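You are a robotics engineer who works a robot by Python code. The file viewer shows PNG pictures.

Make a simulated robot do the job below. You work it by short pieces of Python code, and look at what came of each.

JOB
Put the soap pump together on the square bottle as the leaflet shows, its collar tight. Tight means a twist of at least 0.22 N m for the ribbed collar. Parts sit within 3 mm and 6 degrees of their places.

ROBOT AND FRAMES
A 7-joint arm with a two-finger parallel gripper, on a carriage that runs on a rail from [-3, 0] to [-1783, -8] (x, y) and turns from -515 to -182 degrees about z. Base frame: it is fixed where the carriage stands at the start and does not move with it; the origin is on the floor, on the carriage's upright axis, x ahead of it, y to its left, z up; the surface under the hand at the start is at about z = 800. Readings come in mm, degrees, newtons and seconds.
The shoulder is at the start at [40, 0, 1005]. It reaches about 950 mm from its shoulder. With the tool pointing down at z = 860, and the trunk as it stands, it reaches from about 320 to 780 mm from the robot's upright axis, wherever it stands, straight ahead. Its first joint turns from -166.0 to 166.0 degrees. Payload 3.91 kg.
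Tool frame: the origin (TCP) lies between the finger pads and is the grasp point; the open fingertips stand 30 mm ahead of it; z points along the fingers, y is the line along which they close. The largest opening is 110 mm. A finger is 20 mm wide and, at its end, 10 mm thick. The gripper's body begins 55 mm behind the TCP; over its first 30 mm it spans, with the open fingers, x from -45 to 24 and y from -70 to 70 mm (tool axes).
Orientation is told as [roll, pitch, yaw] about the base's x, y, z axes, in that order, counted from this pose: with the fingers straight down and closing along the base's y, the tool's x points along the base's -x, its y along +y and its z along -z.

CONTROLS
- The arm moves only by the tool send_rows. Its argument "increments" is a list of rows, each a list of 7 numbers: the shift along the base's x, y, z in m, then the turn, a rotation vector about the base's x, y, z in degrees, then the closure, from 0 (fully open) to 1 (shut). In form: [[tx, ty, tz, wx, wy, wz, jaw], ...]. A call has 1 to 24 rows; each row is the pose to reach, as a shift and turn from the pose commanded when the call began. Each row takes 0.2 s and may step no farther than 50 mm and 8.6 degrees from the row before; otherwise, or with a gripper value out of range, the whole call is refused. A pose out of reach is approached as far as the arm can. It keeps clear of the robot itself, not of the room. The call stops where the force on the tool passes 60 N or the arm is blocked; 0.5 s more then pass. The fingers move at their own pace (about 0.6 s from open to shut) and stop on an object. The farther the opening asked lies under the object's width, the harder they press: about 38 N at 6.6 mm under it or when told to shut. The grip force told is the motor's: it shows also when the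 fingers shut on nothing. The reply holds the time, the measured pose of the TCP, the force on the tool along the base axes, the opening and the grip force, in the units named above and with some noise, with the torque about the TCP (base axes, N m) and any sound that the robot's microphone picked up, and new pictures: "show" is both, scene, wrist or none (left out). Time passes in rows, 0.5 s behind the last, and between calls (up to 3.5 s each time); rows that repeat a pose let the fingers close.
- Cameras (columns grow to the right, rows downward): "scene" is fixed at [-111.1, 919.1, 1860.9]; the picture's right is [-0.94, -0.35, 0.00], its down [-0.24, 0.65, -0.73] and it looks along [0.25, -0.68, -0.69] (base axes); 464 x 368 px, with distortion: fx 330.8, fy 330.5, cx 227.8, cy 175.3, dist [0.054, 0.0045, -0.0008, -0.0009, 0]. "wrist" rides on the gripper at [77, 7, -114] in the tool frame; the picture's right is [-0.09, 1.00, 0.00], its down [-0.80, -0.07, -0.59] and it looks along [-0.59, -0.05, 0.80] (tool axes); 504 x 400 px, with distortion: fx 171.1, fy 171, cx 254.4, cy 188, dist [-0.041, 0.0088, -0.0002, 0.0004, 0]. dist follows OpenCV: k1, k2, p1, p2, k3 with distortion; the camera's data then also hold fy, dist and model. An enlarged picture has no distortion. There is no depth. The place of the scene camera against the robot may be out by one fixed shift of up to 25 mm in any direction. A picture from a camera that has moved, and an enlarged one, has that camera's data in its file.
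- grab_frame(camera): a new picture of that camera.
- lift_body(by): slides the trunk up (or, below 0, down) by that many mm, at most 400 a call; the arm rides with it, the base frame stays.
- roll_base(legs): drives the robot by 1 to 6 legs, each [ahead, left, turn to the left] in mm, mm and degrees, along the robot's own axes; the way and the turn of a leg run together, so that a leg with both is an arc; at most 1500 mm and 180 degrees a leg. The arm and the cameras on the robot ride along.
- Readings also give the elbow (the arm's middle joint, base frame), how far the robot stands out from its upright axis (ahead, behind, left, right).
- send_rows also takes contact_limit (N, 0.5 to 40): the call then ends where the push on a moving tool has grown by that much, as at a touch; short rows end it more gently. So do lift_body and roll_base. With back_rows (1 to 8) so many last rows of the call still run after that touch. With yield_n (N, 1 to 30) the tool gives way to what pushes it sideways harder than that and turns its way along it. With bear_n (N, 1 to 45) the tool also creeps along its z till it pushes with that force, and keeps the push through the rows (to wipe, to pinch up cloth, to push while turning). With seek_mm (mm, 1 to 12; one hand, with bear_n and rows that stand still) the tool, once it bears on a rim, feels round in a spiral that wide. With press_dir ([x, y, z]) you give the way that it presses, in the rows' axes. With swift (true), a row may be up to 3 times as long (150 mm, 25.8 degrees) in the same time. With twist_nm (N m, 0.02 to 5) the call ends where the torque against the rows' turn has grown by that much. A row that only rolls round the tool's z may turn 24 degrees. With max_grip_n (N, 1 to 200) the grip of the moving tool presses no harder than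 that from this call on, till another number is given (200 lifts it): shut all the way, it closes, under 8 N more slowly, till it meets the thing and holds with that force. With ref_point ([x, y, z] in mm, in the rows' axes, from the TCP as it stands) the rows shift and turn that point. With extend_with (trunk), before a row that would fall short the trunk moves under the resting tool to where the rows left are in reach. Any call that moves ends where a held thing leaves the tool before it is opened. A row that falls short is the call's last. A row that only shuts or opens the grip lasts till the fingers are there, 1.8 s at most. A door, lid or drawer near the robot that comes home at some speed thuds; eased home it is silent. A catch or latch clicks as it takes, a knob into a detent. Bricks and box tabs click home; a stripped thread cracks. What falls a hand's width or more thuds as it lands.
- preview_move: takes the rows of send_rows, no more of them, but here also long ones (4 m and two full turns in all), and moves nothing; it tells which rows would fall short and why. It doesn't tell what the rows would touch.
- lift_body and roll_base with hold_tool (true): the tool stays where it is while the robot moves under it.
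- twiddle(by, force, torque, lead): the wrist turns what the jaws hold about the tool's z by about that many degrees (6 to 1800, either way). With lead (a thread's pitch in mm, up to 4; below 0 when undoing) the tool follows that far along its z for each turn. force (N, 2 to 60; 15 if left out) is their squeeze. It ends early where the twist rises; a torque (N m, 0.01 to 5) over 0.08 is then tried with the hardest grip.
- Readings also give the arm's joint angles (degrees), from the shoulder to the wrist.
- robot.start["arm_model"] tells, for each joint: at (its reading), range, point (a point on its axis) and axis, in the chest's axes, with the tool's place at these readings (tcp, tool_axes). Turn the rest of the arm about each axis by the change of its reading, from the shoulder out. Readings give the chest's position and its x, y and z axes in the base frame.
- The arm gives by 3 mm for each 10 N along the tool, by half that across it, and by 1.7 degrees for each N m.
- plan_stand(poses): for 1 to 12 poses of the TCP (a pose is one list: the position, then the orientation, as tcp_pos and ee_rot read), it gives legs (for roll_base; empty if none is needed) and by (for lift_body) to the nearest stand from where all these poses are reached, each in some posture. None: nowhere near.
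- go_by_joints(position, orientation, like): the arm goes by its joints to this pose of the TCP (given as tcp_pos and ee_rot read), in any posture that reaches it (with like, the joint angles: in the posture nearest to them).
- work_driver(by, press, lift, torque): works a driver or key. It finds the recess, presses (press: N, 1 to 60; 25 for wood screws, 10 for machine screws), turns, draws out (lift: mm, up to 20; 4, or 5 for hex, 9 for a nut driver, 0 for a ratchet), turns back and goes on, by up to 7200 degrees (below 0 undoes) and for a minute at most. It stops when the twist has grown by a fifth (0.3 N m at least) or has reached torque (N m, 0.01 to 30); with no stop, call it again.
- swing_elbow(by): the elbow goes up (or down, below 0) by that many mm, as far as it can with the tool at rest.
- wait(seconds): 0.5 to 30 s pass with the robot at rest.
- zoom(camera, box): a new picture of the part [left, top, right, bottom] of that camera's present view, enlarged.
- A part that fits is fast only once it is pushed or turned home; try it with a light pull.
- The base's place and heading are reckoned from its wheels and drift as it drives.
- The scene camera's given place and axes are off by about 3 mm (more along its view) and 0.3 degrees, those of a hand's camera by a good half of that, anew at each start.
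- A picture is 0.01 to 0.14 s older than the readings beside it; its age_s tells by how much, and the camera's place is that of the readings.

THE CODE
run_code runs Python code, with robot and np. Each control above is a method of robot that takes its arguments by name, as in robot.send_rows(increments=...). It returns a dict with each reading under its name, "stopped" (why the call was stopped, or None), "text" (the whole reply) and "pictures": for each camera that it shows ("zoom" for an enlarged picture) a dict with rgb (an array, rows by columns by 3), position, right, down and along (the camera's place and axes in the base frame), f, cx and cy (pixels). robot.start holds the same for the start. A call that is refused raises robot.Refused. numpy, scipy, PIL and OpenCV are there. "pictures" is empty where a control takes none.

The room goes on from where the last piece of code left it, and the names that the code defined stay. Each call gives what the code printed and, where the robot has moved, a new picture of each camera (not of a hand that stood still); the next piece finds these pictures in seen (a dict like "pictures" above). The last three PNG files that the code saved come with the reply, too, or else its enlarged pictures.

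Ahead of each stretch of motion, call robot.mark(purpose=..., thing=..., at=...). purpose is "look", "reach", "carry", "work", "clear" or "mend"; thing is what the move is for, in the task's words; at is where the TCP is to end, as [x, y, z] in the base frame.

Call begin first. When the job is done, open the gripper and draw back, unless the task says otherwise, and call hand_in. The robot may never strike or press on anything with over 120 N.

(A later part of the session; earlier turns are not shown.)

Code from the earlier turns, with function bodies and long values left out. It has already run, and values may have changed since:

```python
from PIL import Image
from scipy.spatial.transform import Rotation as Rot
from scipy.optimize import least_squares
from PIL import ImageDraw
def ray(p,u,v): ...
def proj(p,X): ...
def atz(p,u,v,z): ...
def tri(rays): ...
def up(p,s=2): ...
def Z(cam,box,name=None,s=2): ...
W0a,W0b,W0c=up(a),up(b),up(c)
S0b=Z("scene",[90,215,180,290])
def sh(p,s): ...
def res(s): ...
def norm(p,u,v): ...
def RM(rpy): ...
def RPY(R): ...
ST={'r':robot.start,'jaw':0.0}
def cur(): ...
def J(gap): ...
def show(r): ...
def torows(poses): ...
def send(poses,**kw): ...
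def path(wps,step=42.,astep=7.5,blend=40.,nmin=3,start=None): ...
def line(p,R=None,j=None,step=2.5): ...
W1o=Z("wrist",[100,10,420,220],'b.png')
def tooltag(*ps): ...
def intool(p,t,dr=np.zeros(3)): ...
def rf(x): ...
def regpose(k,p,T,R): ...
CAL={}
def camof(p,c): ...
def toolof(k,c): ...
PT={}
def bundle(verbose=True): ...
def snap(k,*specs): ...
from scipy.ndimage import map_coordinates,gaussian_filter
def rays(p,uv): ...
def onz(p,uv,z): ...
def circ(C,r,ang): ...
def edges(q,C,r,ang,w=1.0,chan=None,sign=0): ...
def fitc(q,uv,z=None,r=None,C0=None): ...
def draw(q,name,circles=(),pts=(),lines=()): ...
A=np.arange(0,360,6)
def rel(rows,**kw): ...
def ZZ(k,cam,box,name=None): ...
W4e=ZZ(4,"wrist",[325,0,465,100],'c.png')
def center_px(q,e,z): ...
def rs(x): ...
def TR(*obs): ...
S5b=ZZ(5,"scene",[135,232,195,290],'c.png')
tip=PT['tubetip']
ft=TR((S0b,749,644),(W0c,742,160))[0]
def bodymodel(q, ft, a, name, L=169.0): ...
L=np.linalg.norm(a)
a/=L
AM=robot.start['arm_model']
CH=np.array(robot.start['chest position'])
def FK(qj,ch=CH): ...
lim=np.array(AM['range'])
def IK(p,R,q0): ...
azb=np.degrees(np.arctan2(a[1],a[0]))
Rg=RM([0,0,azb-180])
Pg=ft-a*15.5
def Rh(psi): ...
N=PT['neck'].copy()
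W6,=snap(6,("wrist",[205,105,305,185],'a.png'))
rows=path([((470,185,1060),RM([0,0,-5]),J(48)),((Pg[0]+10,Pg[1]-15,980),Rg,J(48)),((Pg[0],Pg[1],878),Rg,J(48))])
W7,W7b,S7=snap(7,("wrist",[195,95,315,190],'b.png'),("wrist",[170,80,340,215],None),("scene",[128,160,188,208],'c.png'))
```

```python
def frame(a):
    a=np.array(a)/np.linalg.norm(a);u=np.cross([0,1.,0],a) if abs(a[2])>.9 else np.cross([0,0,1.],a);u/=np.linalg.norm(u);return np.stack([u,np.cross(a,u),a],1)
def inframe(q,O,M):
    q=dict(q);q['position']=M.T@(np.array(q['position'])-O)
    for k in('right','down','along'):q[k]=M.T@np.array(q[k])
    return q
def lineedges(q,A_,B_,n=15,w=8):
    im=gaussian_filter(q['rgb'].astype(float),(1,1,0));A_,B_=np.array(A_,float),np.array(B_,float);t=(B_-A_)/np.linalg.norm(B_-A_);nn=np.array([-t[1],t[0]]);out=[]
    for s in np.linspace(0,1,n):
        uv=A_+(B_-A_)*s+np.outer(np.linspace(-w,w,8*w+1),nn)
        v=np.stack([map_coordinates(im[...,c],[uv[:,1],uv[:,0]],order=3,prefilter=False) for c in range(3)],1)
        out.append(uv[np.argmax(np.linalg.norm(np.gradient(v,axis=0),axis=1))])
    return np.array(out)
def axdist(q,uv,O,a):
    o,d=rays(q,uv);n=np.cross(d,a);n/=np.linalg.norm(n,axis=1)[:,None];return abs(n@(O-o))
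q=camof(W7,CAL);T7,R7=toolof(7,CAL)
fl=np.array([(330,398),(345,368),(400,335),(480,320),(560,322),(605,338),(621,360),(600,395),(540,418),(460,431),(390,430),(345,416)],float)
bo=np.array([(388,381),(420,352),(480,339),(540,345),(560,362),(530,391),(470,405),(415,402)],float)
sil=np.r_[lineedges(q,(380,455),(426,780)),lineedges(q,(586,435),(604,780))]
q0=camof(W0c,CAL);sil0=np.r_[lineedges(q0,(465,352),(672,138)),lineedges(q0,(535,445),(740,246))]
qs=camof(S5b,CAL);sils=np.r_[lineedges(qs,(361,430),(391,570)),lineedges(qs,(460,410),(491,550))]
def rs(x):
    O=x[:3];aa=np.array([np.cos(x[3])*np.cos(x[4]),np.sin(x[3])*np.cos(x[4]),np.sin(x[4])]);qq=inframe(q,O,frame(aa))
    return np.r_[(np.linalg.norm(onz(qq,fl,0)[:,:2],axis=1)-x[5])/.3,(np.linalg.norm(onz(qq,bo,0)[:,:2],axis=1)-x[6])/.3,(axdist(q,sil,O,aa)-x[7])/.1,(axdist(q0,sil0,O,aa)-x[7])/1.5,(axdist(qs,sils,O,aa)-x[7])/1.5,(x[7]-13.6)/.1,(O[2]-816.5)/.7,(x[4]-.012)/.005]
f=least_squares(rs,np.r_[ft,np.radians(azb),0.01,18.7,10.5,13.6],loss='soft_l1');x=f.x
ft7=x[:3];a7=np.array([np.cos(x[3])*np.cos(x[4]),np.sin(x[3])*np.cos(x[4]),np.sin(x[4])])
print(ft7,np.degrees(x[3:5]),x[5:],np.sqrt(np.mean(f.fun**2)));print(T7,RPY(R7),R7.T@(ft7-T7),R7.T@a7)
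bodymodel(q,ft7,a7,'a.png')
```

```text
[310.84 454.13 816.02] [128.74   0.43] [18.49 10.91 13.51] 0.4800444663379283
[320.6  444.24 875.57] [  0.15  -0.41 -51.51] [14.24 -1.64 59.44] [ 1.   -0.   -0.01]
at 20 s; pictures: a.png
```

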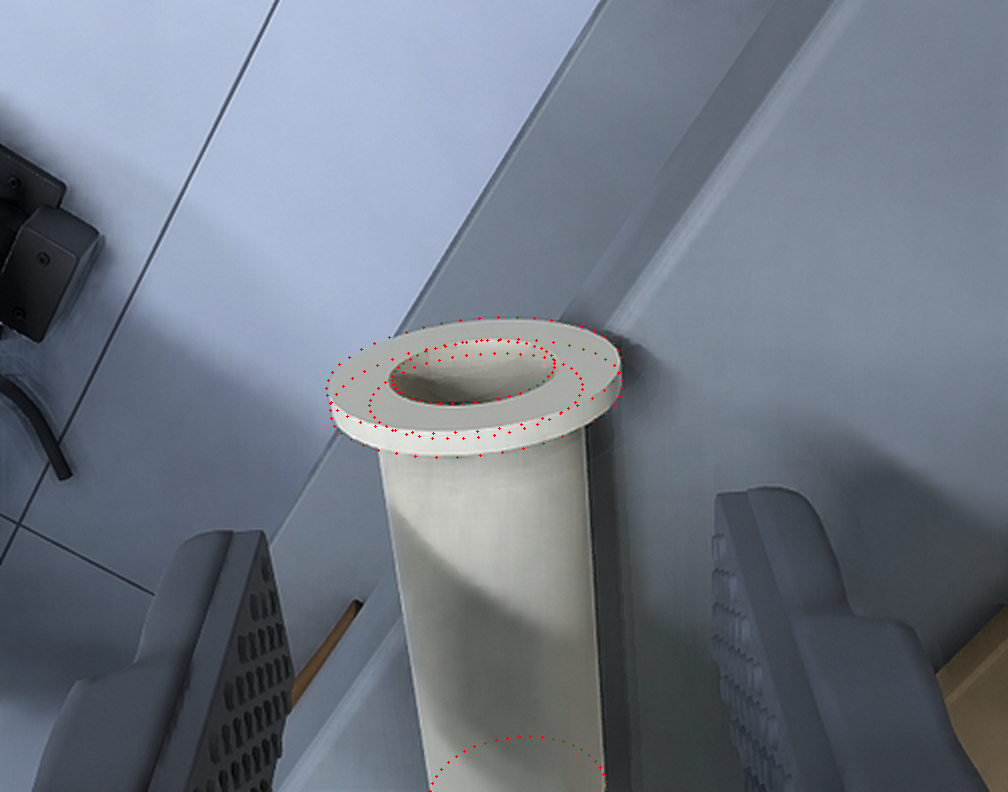

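```python
def setcur(T,R):
    r=dict(ST['r']);r['tcp_pos']=list(T);r['ee_rot']=list(RPY(R));ST['r']=r
setcur(T7,R7)
Pg=ft7-a7*15;Pg[2]=833.2
Rg=RM([0,0,128.74-180])
rows=path([((Pg[0],Pg[1],860),Rg,J(46)),(Pg,Rg,J(40))],step=14,blend=8)
rows+=[(Pg,Rg,J(34)),(Pg,Rg,1.),(Pg,Rg,1.)]
print(len(rows))
r=send(rows,max_grip_n=25)
W8,S8=snap(8,("wrist",[195,95,315,190],'a.png'),("scene",[130,235,190,290],'b.png'))
```

```text
9
{'stopped': None, 'time_s': 22.2, 'tcp_pos': [319.3, 441.2, 834.3], 'ee_rot': [-0.3, 0.3, -51.3], 'force': [0.2, 0.1, -0.3], 'ft_torque': [0.01, 0.0, -0.01], 'finger_gap': 26.0, 'grip_force': 22.3, 'joint angles': [-49.5, 37.3, 10.5, 102.1, -9.1, 41.7, 116.2]}
   []
cam in tool [  77.01    7.82 -114.74]
at 22 s; pictures: scene, wrist, a.png, b.png
```

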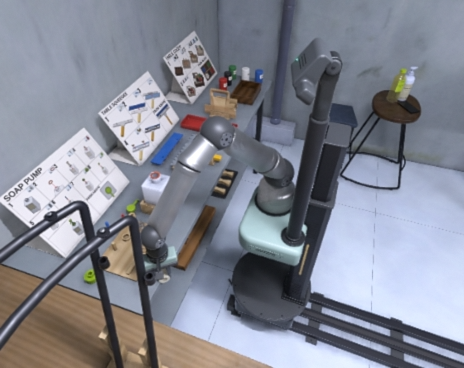

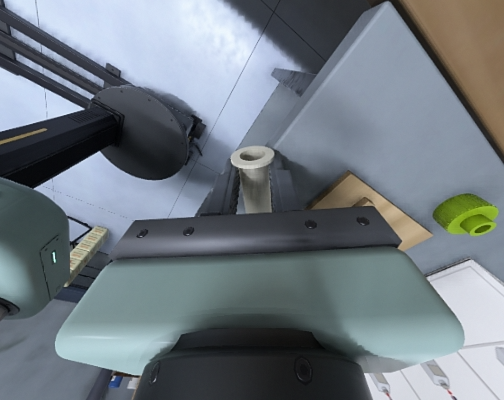

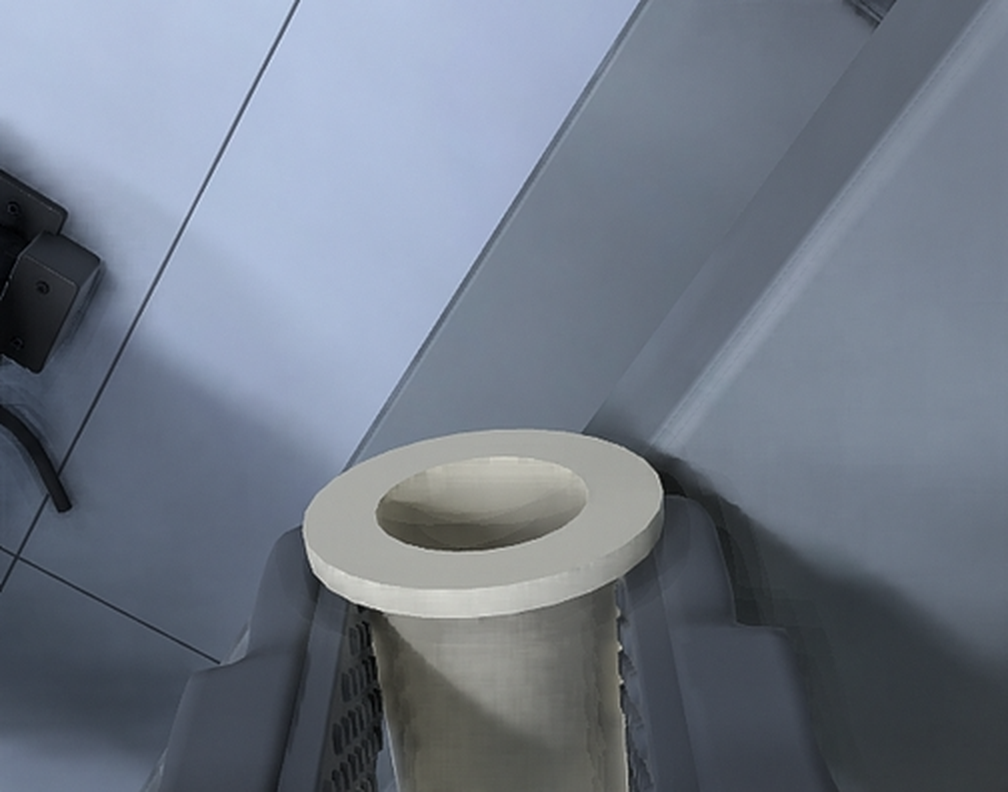

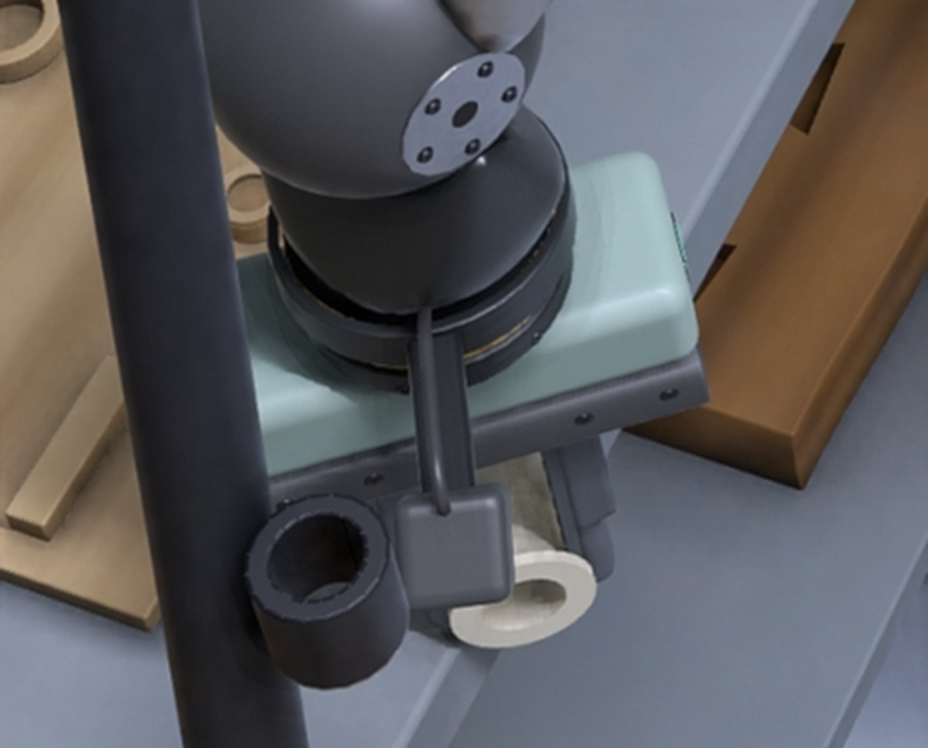

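```python
T8,R8=toolof(8,CAL);setcur(T8,R8)
Ru=Rh(90)
def slerp(Ra,Rb,t): return Rot.from_rotvec(Rot.from_matrix(Rb@Ra.T).as_rotvec()*t).as_matrix()@Ra
Pn=N-Ru[:,2]*17.5
rows=path([((T8[0]+5,T8[1]-5,930),R8,1),((400,320,1110),slerp(R8,Ru,.35),1),((470,175,1190),slerp(R8,Ru,.9),1),((Pn[0],Pn[1],1160),Ru,1)],step=40,astep=7)
print(len(rows))
for p,R,j in rows: print(p.round(0),(p+R@[-153,0,17.5]).round(0),(p+R@[0,0,-205]).round(0))
print(robot.preview_move(increments=torows(rows))['text'])
```

```text
19
[320. 441. 847.] [416. 321. 828.] [ 322.  441. 1052.]
[322. 439. 876.] [417. 320. 858.] [ 323.  439. 1081.]
[325. 435. 915.] [420. 316. 896.] [ 327.  433. 1120.]
[334. 422. 952.] [426. 302. 923.] [ 340.  408. 1156.]
[347. 402. 983.] [434. 282. 942.] [ 359.  370. 1186.]
[ 360.  382. 1015.] [442. 263. 959.] [ 377.  330. 1213.]
[ 373.  361. 1047.] [449. 246. 978.] [ 394.  291. 1238.]
[ 387.  341. 1078.] [456. 230. 996.] [ 411.  253. 1262.]
[ 400.  319. 1106.] [ 462.  215. 1011.] [ 427.  212. 1279.]
[ 410.  299. 1122.] [ 465.  204. 1013.] [ 439.  172. 1280.]
[ 419.  280. 1132.] [ 466.  196. 1012.] [ 449.  136. 1275.]
[ 429.  261. 1143.] [ 468.  188. 1013.] [ 457.  101. 1268.]
[ 438.  242. 1153.] [ 470.  183. 1015.] [ 464.   68. 1259.]
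[ 447.  223. 1164.] [ 471.  178. 1018.] [ 470.   38. 1249.]
[ 456.  203. 1174.] [ 474.  174. 1024.] [ 475.   10. 1238.]
[ 466.  184. 1183.] [ 476.  170. 1030.] [ 479.  -17. 1224.]
[ 476.  160. 1178.] [ 481.  163. 1024.] [ 483.  -44. 1197.]
[ 484.  141. 1165.] [ 485.  155. 1011.] [ 486.  -64. 1170.]
[ 487.  135. 1160.] [ 487.  152. 1007.] [ 487.  -70. 1160.]
every row is in reach
at 22 s; pictures: scene, wrist
```

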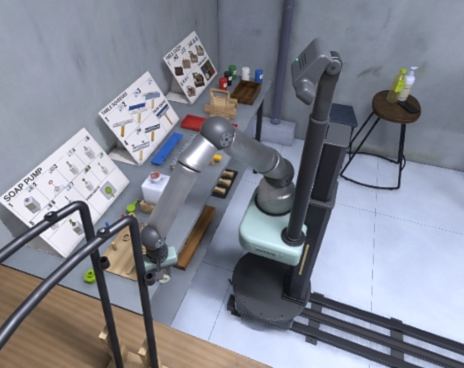

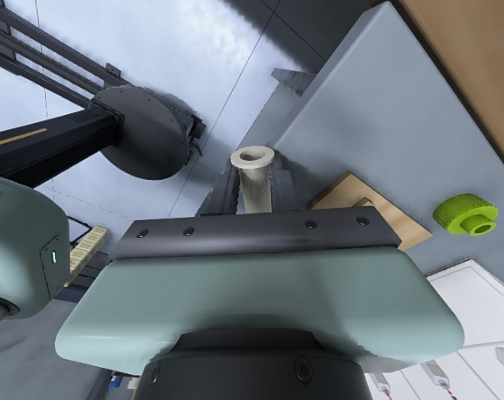

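```python
robot.mark(purpose="carry",thing="pump body",at=[float(Pn[0]),float(Pn[1]),998])
r=send(rows)
W9,S9,S9b=snap(9,("wrist",[195,115,315,210],'a.png'),("scene",[110,120,200,195],'b.png'),("scene",[125,145,185,193],'c.png'))
```

```text
{'stopped': None, 'time_s': 26.5, 'tcp_pos': [486.0, 135.5, 1160.8], 'ee_rot': [23.0, 89.7, -67.3], 'force': [0.7, -0.4, -0.4], 'ft_torque': [-0.02, 0.01, -0.04], 'finger_gap': 25.9, 'grip_force': 22.1, 'joint angles': [10.4, 17.0, 1.7, 111.9, 84.0, 96.2, 50.7]}
   []
cam in tool [  77.04    8.95 -113.63]
at 26 s; pictures: scene, wrist, a.png, b.png, c.png
```

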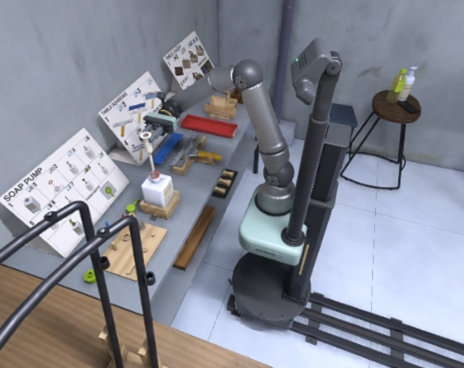

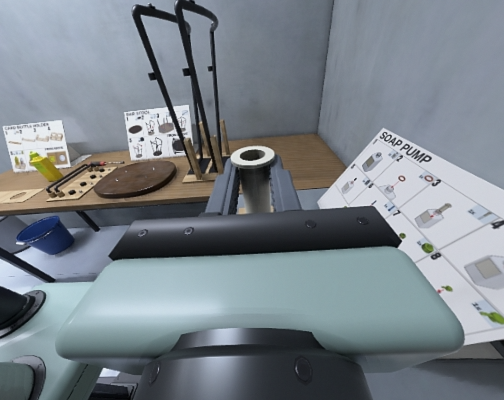

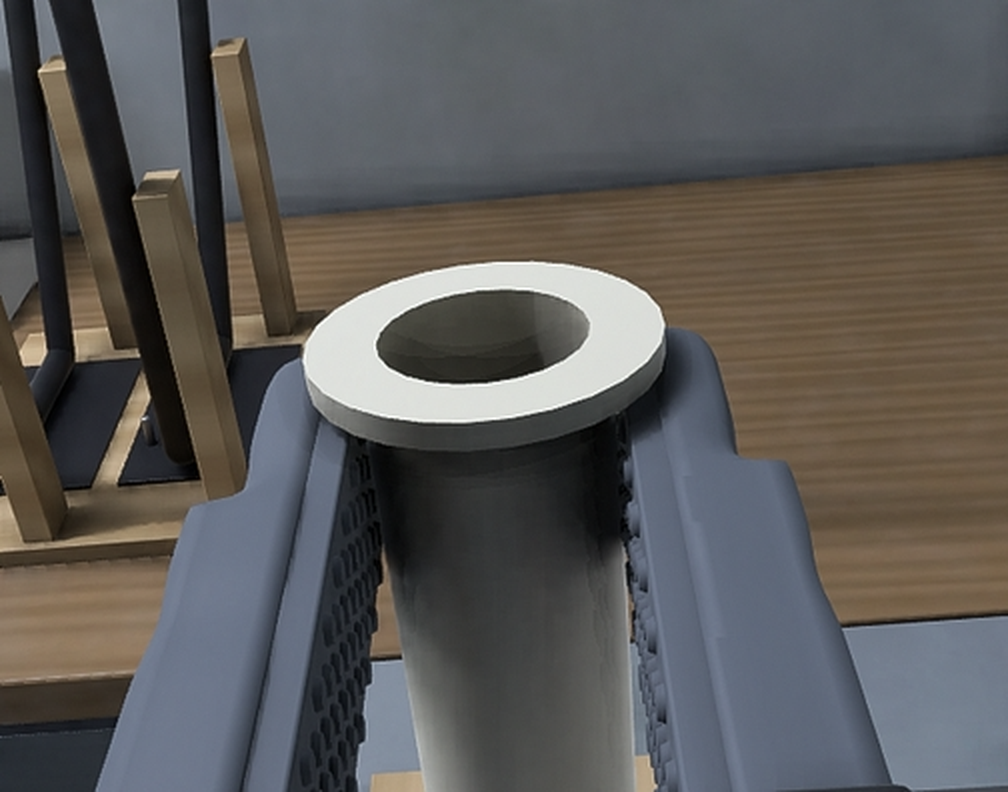

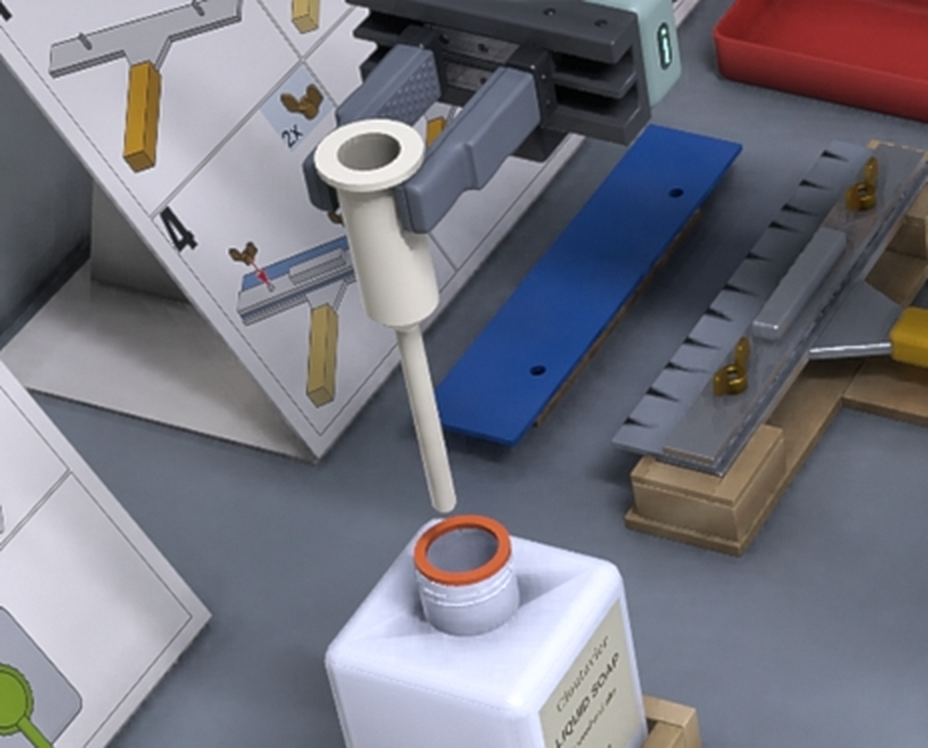

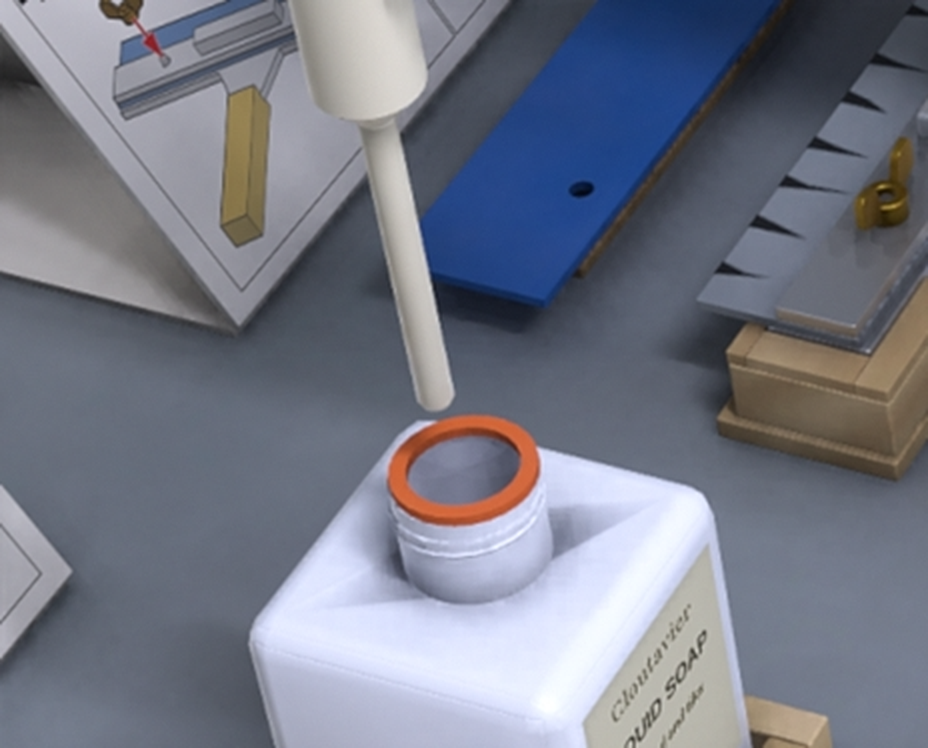

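```python
T9,R9=toolof(9,CAL);q=camof(W9,CAL)
C=T9+R9@[15,0,17.5]
eo=edges(q,C,18.5,A,2.0,[1,1,1],-1);xo,m=fitc(q,eo,r=18.5,C0=C);print(xo,m)
eo=edges(q,xo,18.5,A,.7,[1,1,1],-1);xo,m=fitc(q,eo,r=18.5,C0=xo);ei=edges(q,xo,10.9,A,.7,[1,1,1],1);print(xo,m,fitc(q,ei,xo[2]),'in tool',R9.T@(xo-T9))
FT_tool=R9.T@(xo-T9)
draw(q,'a.png',pts=[eo,ei])
qs=camof(S9,CAL);Cs=atz(qs,369,151,xo[2]);es=edges(qs,Cs,10.9,A,1.5,[1,1,1],1);print('scene flange',fitc(qs,es,xo[2]))
qs=camof(S9b,CAL);print('tip',atz(qs,435.5,398,xo[2]-167.5))
Cg=atz(qs,464,466,984.2);eg=edges(qs,Cg,14.2,A,1.2,[1,-.75,0],1);print('gasket',fitc(qs,eg,984.2))
q6=camof(W6,CAL);eg=edges(q6,np.r_[N[:2],984.2],18.5,A,1.2,[1,-.75,0],-1);print('gasket w',fitc(q6,eg,984.2))
bodymodel(qs,xo,R9[:,0],'b.png',167.5);print(T9,R9[:,0].tolist())
```

```text
[ 487.13  153.9  1176.42] 0.16191969230903425
[ 487.08  155.62 1175.8 ] 0.0940039367444232 (array([487.02, 155.88,  10.84]), np.float64(0.08967482221130485)) in tool [15.   -0.06 19.73]
scene flange (array([487.81, 156.07,  10.86]), np.float64(0.07624301022226287))
tip [ 488.64  154.02 1008.3 ]
gasket (array([486.57, 151.64,  14.01]), np.float64(0.03668932087445853))
gasket w (array([486.56, 151.98,  18.81]), np.float64(0.08252405953526143))
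[ 487.06  135.82 1160.9 ] [-0.0008447470450082262, 0.005191167963041976, 0.9999861689931562]
at 26 s; pictures: a.png, b.png
```

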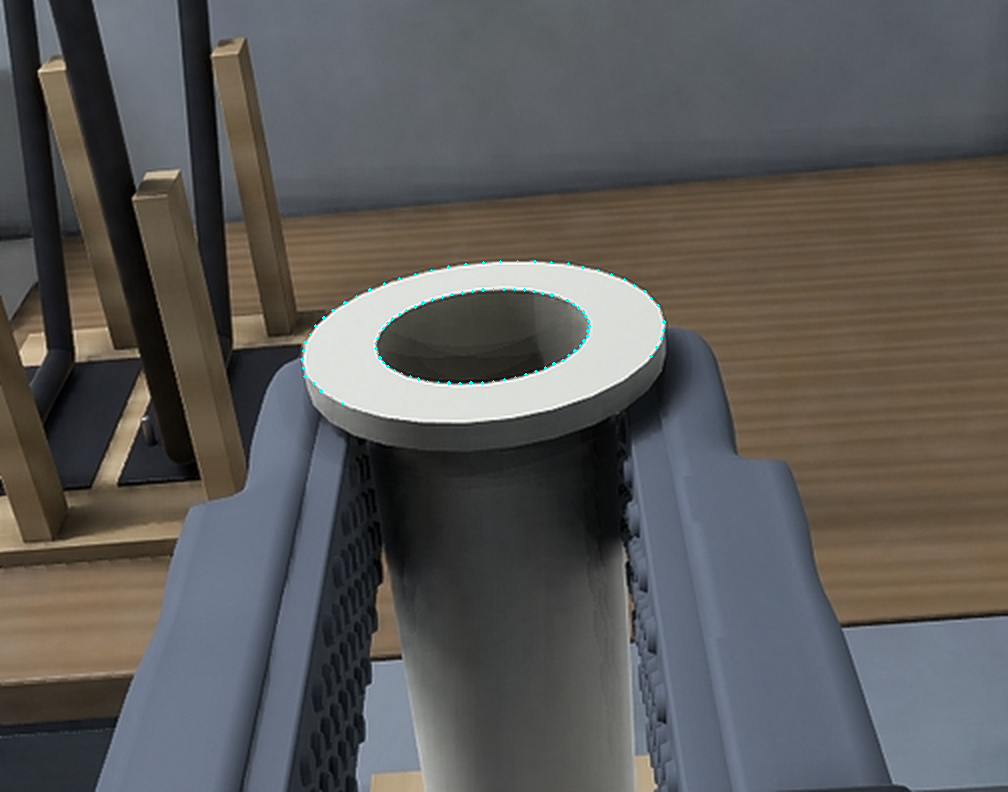

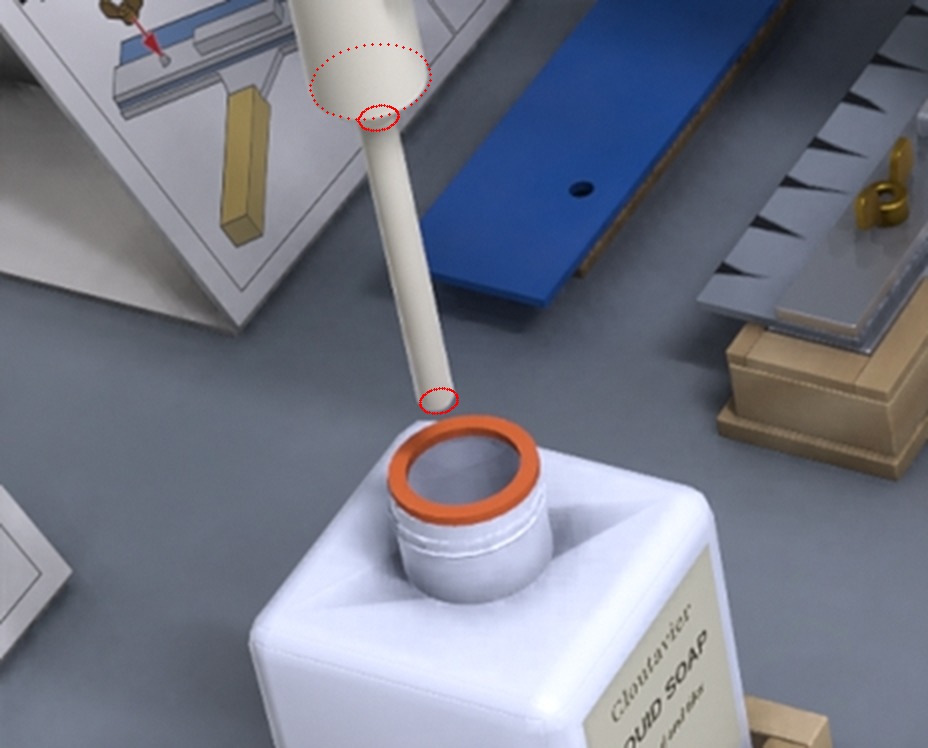

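```python
setcur(T9,R9)
tgt=T9+[-1.2,-3.3,-108]
Ru2=Rot.from_rotvec(np.radians([0.4,0.2,0])).as_matrix()@R9
rows=path([(T9+[-1.2,-3.3,-14],Ru2,1),(tgt,Ru2,1)],step=20,blend=6)
r=send(rows)
W10,S10,S10b=snap(10,("wrist",[195,115,315,210],'a.png'),("scene",[125,143,185,195],'b.png'),("scene",[110,130,200,205],None))
T10,R10=toolof(10,CAL);qs=camof(S10,CAL)
F=T10+R10@FT_tool;print(F,R10[:,0].tolist())
es=edges(qs,F,10.9,A,2,[1,1,1],1);print('scene flange',fitc(qs,es,F[2]))
bodymodel(qs,np.r_[486.6,151.7,F[2]],np.array([0,0,1.]),'c.png',167.5)
```

```text
{'stopped': None, 'time_s': 28.5, 'tcp_pos': [485.4, 131.3, 1052.9], 'ee_rot': [-169.3, 89.8, 100.6], 'force': [-0.7, 0.3, 0.1], 'ft_torque': [0.05, 0.01, 0.0], 'finger_gap': 25.9, 'grip_force': 21.5, 'joint angles': [12.3, 28.0, 3.6, 116.6, 81.9, 94.1, 35.4]}
   []
cam in tool [  77.6     8.95 -113.62]
[ 486.61  151.33 1068.41] [0.00030091740464349703, -0.004048765200026727, 0.9999917584405738]
scene flange (array([487.27, 152.21,  10.85]), np.float64(0.03300278610452079))
at 29 s; pictures: scene, wrist, a.png, b.png, c.png
```

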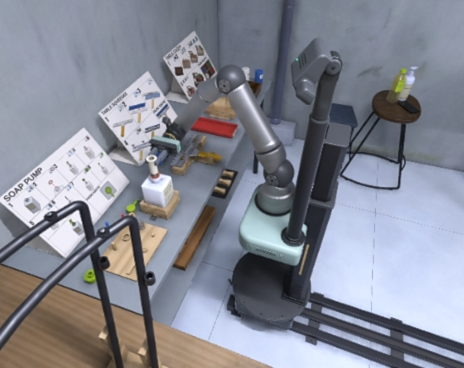

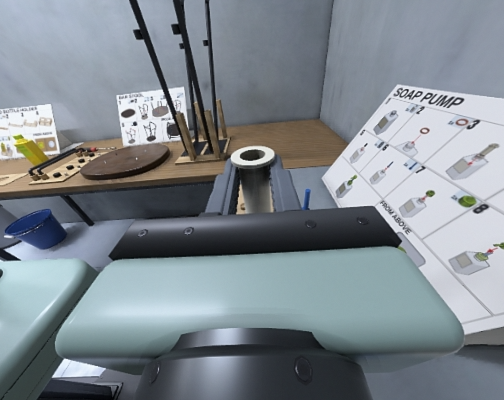

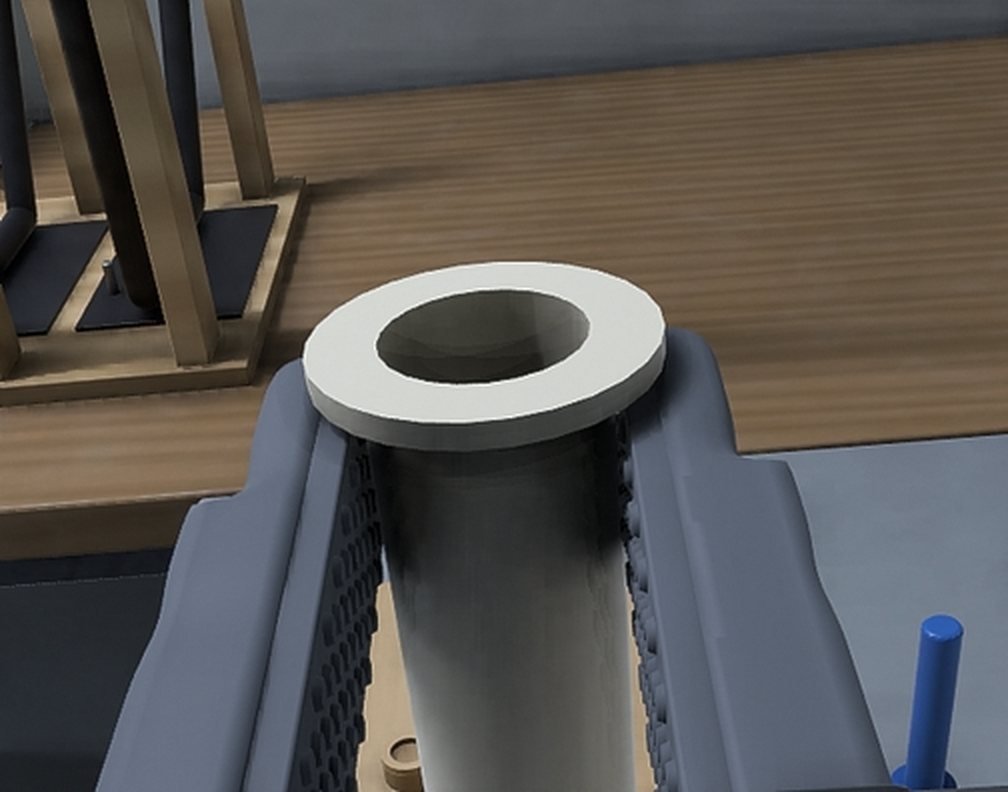

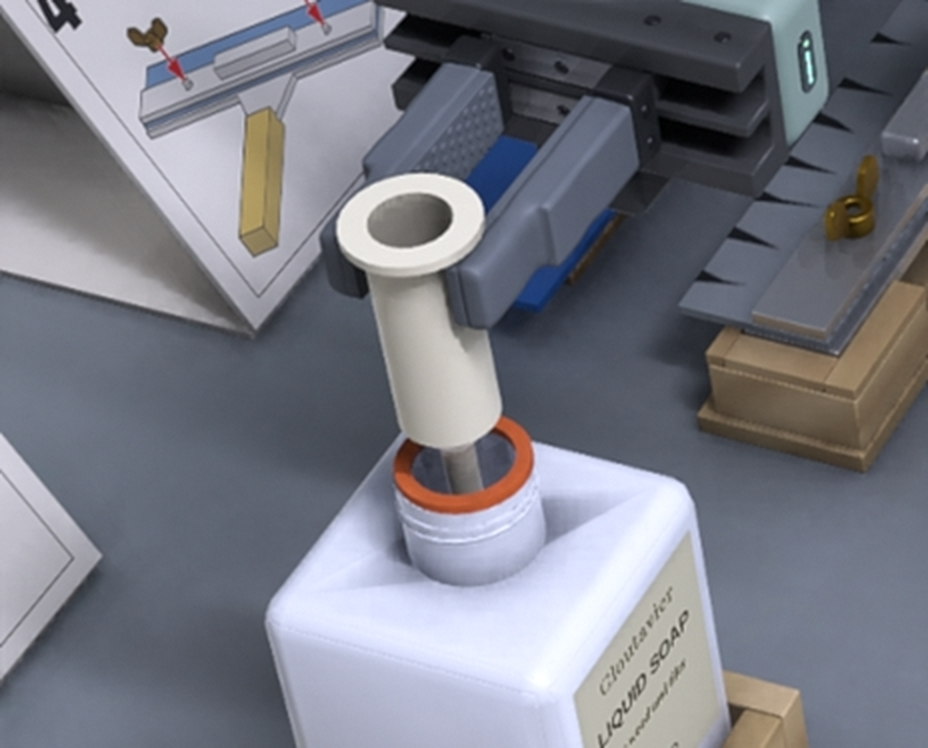

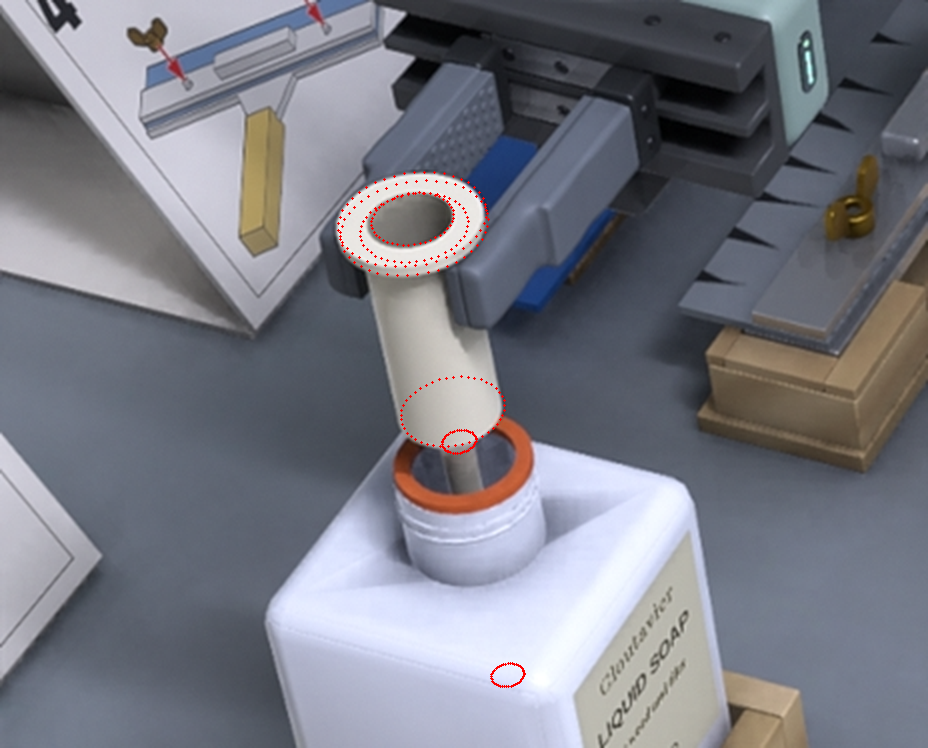

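```python
dz=[-4,-8,-11,-13.5,-16,-18.5,-22,-26.5,-31,-36,-41,-46,-50,-53.5,-55.5,-56.5]
r=rel([(-0.5*min(1,(i+1)/2),-0.2*min(1,(i+1)/2),z,0,0,0,1.) for i,z in enumerate(dz)],contact_limit=3)
W11,S11=snap(11,("wrist",[195,115,315,210],'a.png'),("scene",[125,150,185,200],'b.png'))
```

```text
{'stopped': None, 'time_s': 32.1, 'tcp_pos': [485.3, 130.8, 996.5], 'ee_rot': [-168.1, 89.7, 101.8], 'force': [-0.2, 0.3, -0.5], 'ft_torque': [0.0, 0.04, 0.02], 'finger_gap': 25.9, 'grip_force': 22.2, 'joint angles': [12.4, 34.9, 3.5, 117.2, 80.9, 92.9, 28.0]}
   []
cam in tool [  77.39    7.52 -114.29]
at 32 s; pictures: scene, wrist, a.png, b.png
```

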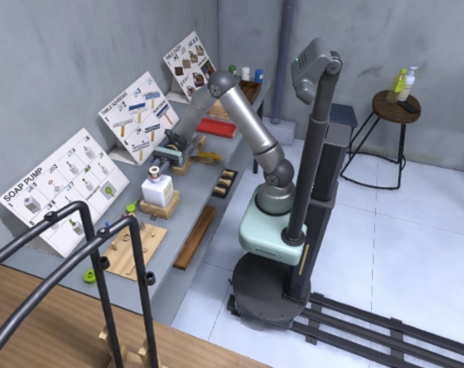

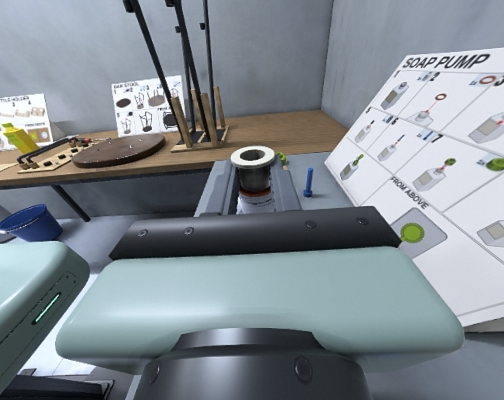

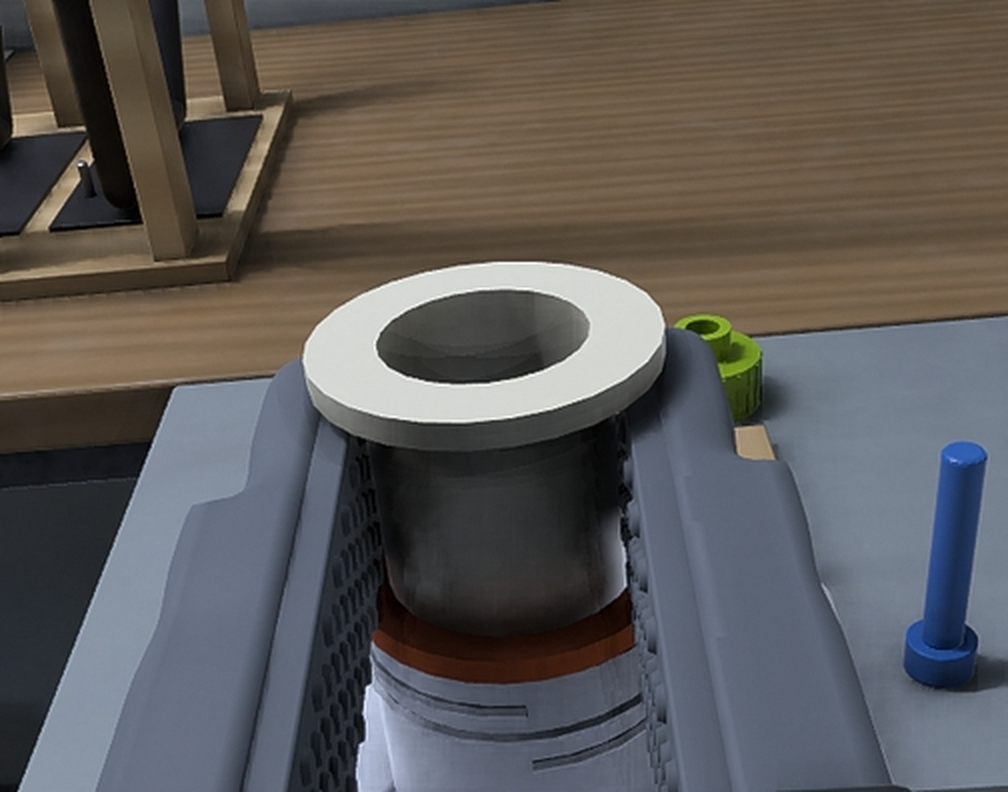

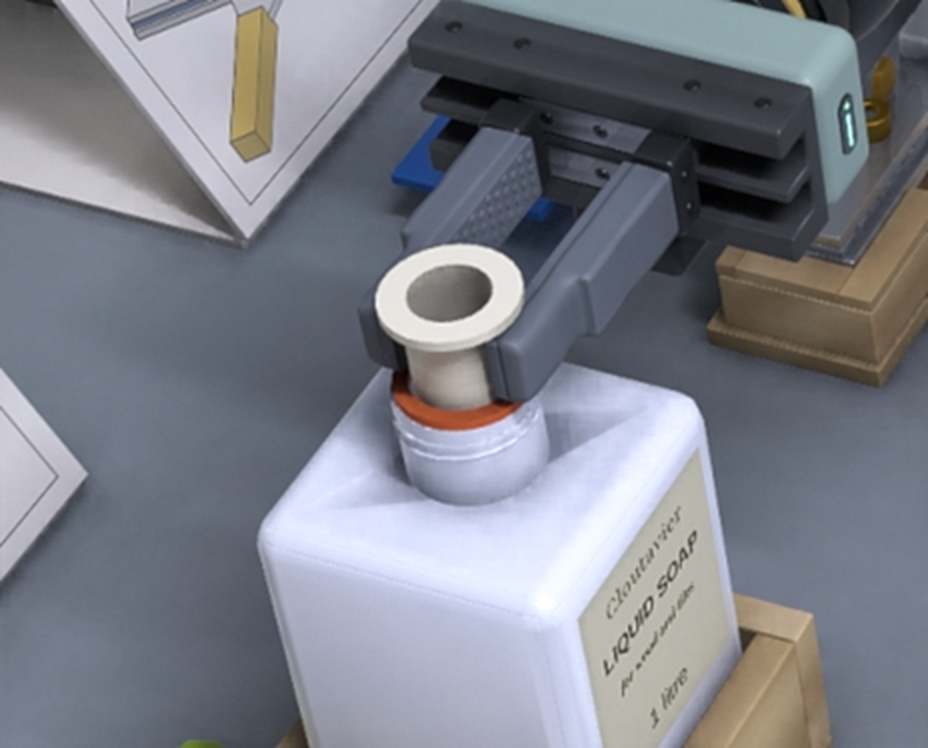

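```python
robot.mark(purpose="clear",thing="pump body",at=[486,125,1010])
r=rel([(0,0,0,0,0,0,J(31)),(0,0,0,0,0,0,J(37)),(0,0,0,0,0,0,J(46)),(0,0,0,0,0,0,J(48))])
W12,S12=snap(12,("wrist",[195,115,315,210],'a.png'),("scene",[125,150,185,200],'b.png'))
```

```text
{'stopped': None, 'time_s': 34.2, 'tcp_pos': [485.3, 130.8, 996.6], 'ee_rot': [-170.8, 89.7, 98.9], 'force': [-1.0, -0.3, 0.1], 'ft_torque': [0.02, 0.0, 0.05], 'finger_gap': 48.0, 'grip_force': 0.0, 'joint angles': [12.4, 34.9, 3.5, 117.2, 80.9, 92.9, 28.0]}
   []
cam in tool [  77.4     7.84 -114.26]
at 34 s; pictures: scene, wrist, a.png, b.png
```

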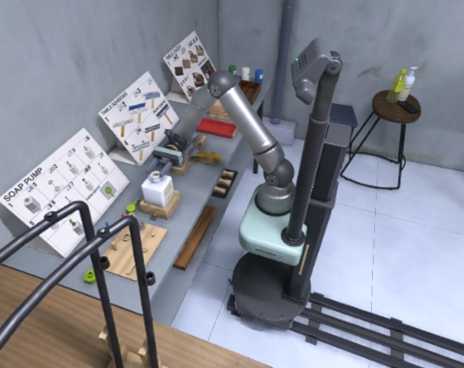

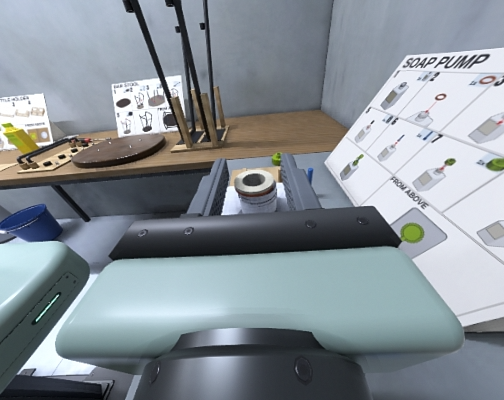

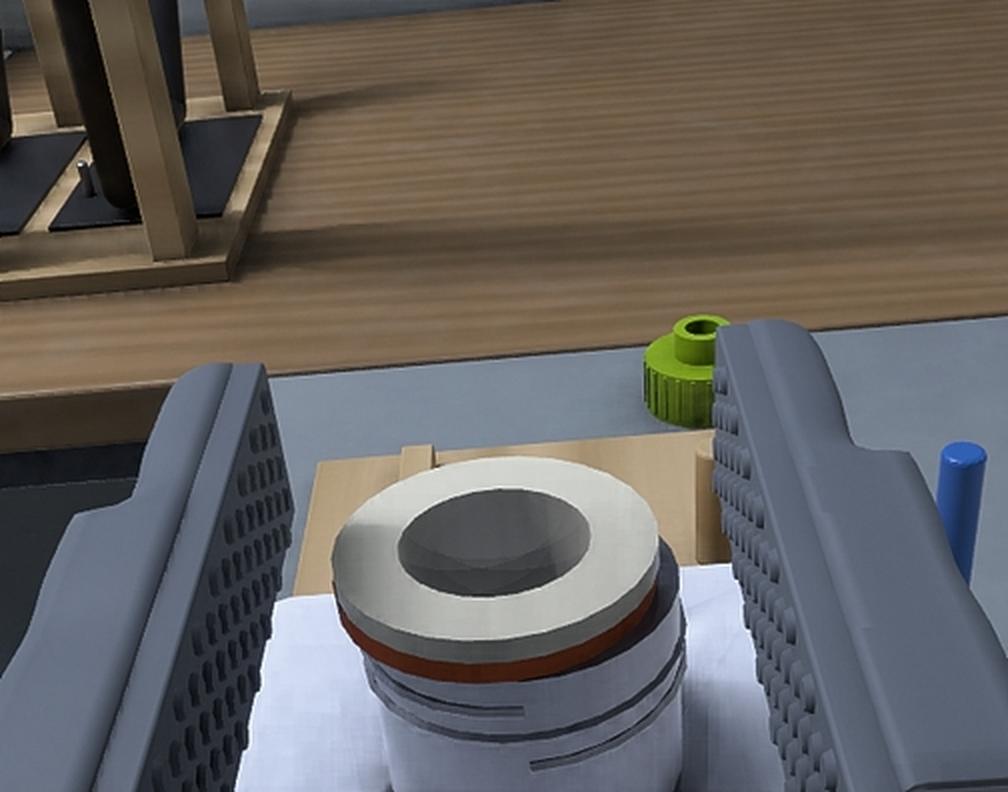

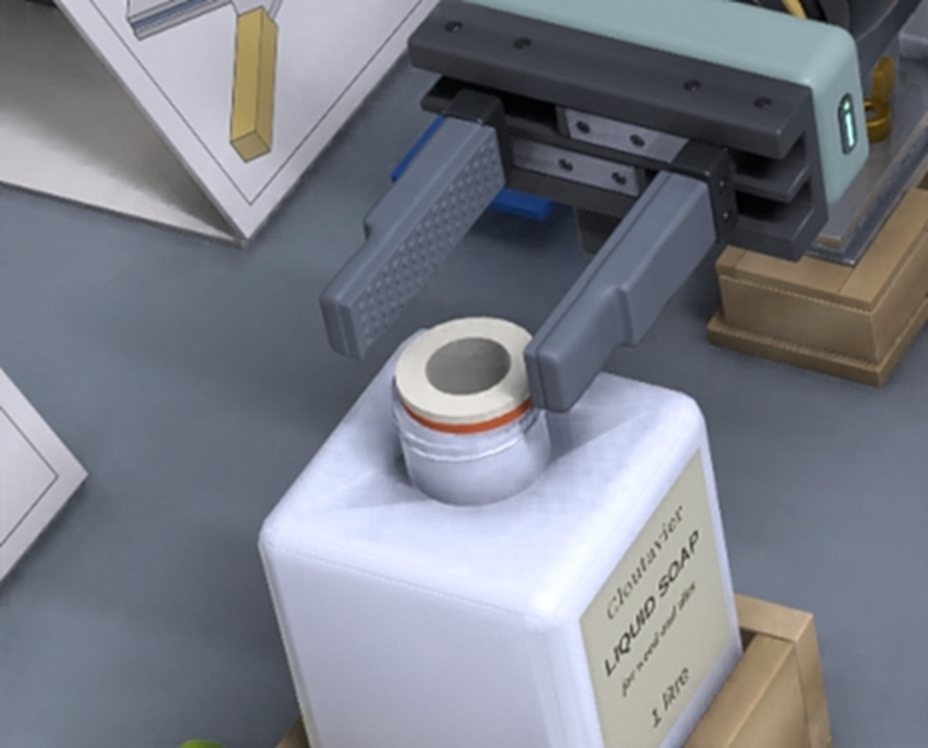

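```python
T12,R12=toolof(12,CAL);q=camof(W12,CAL)
def flange(q,uv,z0=987.3,angs=A):
    C=atz(q,*uv,z0);ei=edges(q,C,10.9,angs,1.6,[1,1,1],1);x,m=fitc(q,ei,z0)
    ei=edges(q,np.r_[x[:2],z0],x[2],angs,.7,[1,1,1],1);return ei,fitc(q,ei,z0)
ei,x=flange(q,(493,542));print(x,fitc(q,ei,r=10.85,C0=np.r_[x[0][:2],987]));uvw=center_px(q,ei,987.3)[0]
qs=camof(S12,CAL);es,x=flange(qs,(469,366));print(x);uvs=center_px(qs,es,987.3)[0]
F12=tri([ray(q,*uvw),ray(qs,*uvs)]);print(F12,T12,R12.T@(F12[0]-T12), R12.T@(N-T12))
draw(q,'a.png',circles=[(N,18.5),(np.r_[F12[0][:2],984.2],18.5),(np.r_[F12[0][:2],981.7],18.5),(F12[0],18.5),(N-[0,0,20],18.5)],pts=[ei])
draw(qs,'b.png',circles=[(N,18.5),(F12[0],18.5)],pts=[es])
W12b=ZZ(12,"wrist",[222,158,292,213],'c.png')
```

```text
(array([484.72, 149.73,  10.9 ]), np.float64(0.024712316323763694)) (array([484.75, 149.16, 987.68]), np.float64(0.02473198423458367))
(array([484.54, 151.81,  10.84]), np.float64(0.03036532096198119))
(array([484.83, 151.09, 986.52]), [np.float64(0.2182939495182777), np.float64(0.21829394951814496)]) [485.81 130.79 996.86] [-10.43  -1.05  20.25] [-15.31   0.97  21.46]
at 34 s; pictures: a.png, b.png, c.png
```

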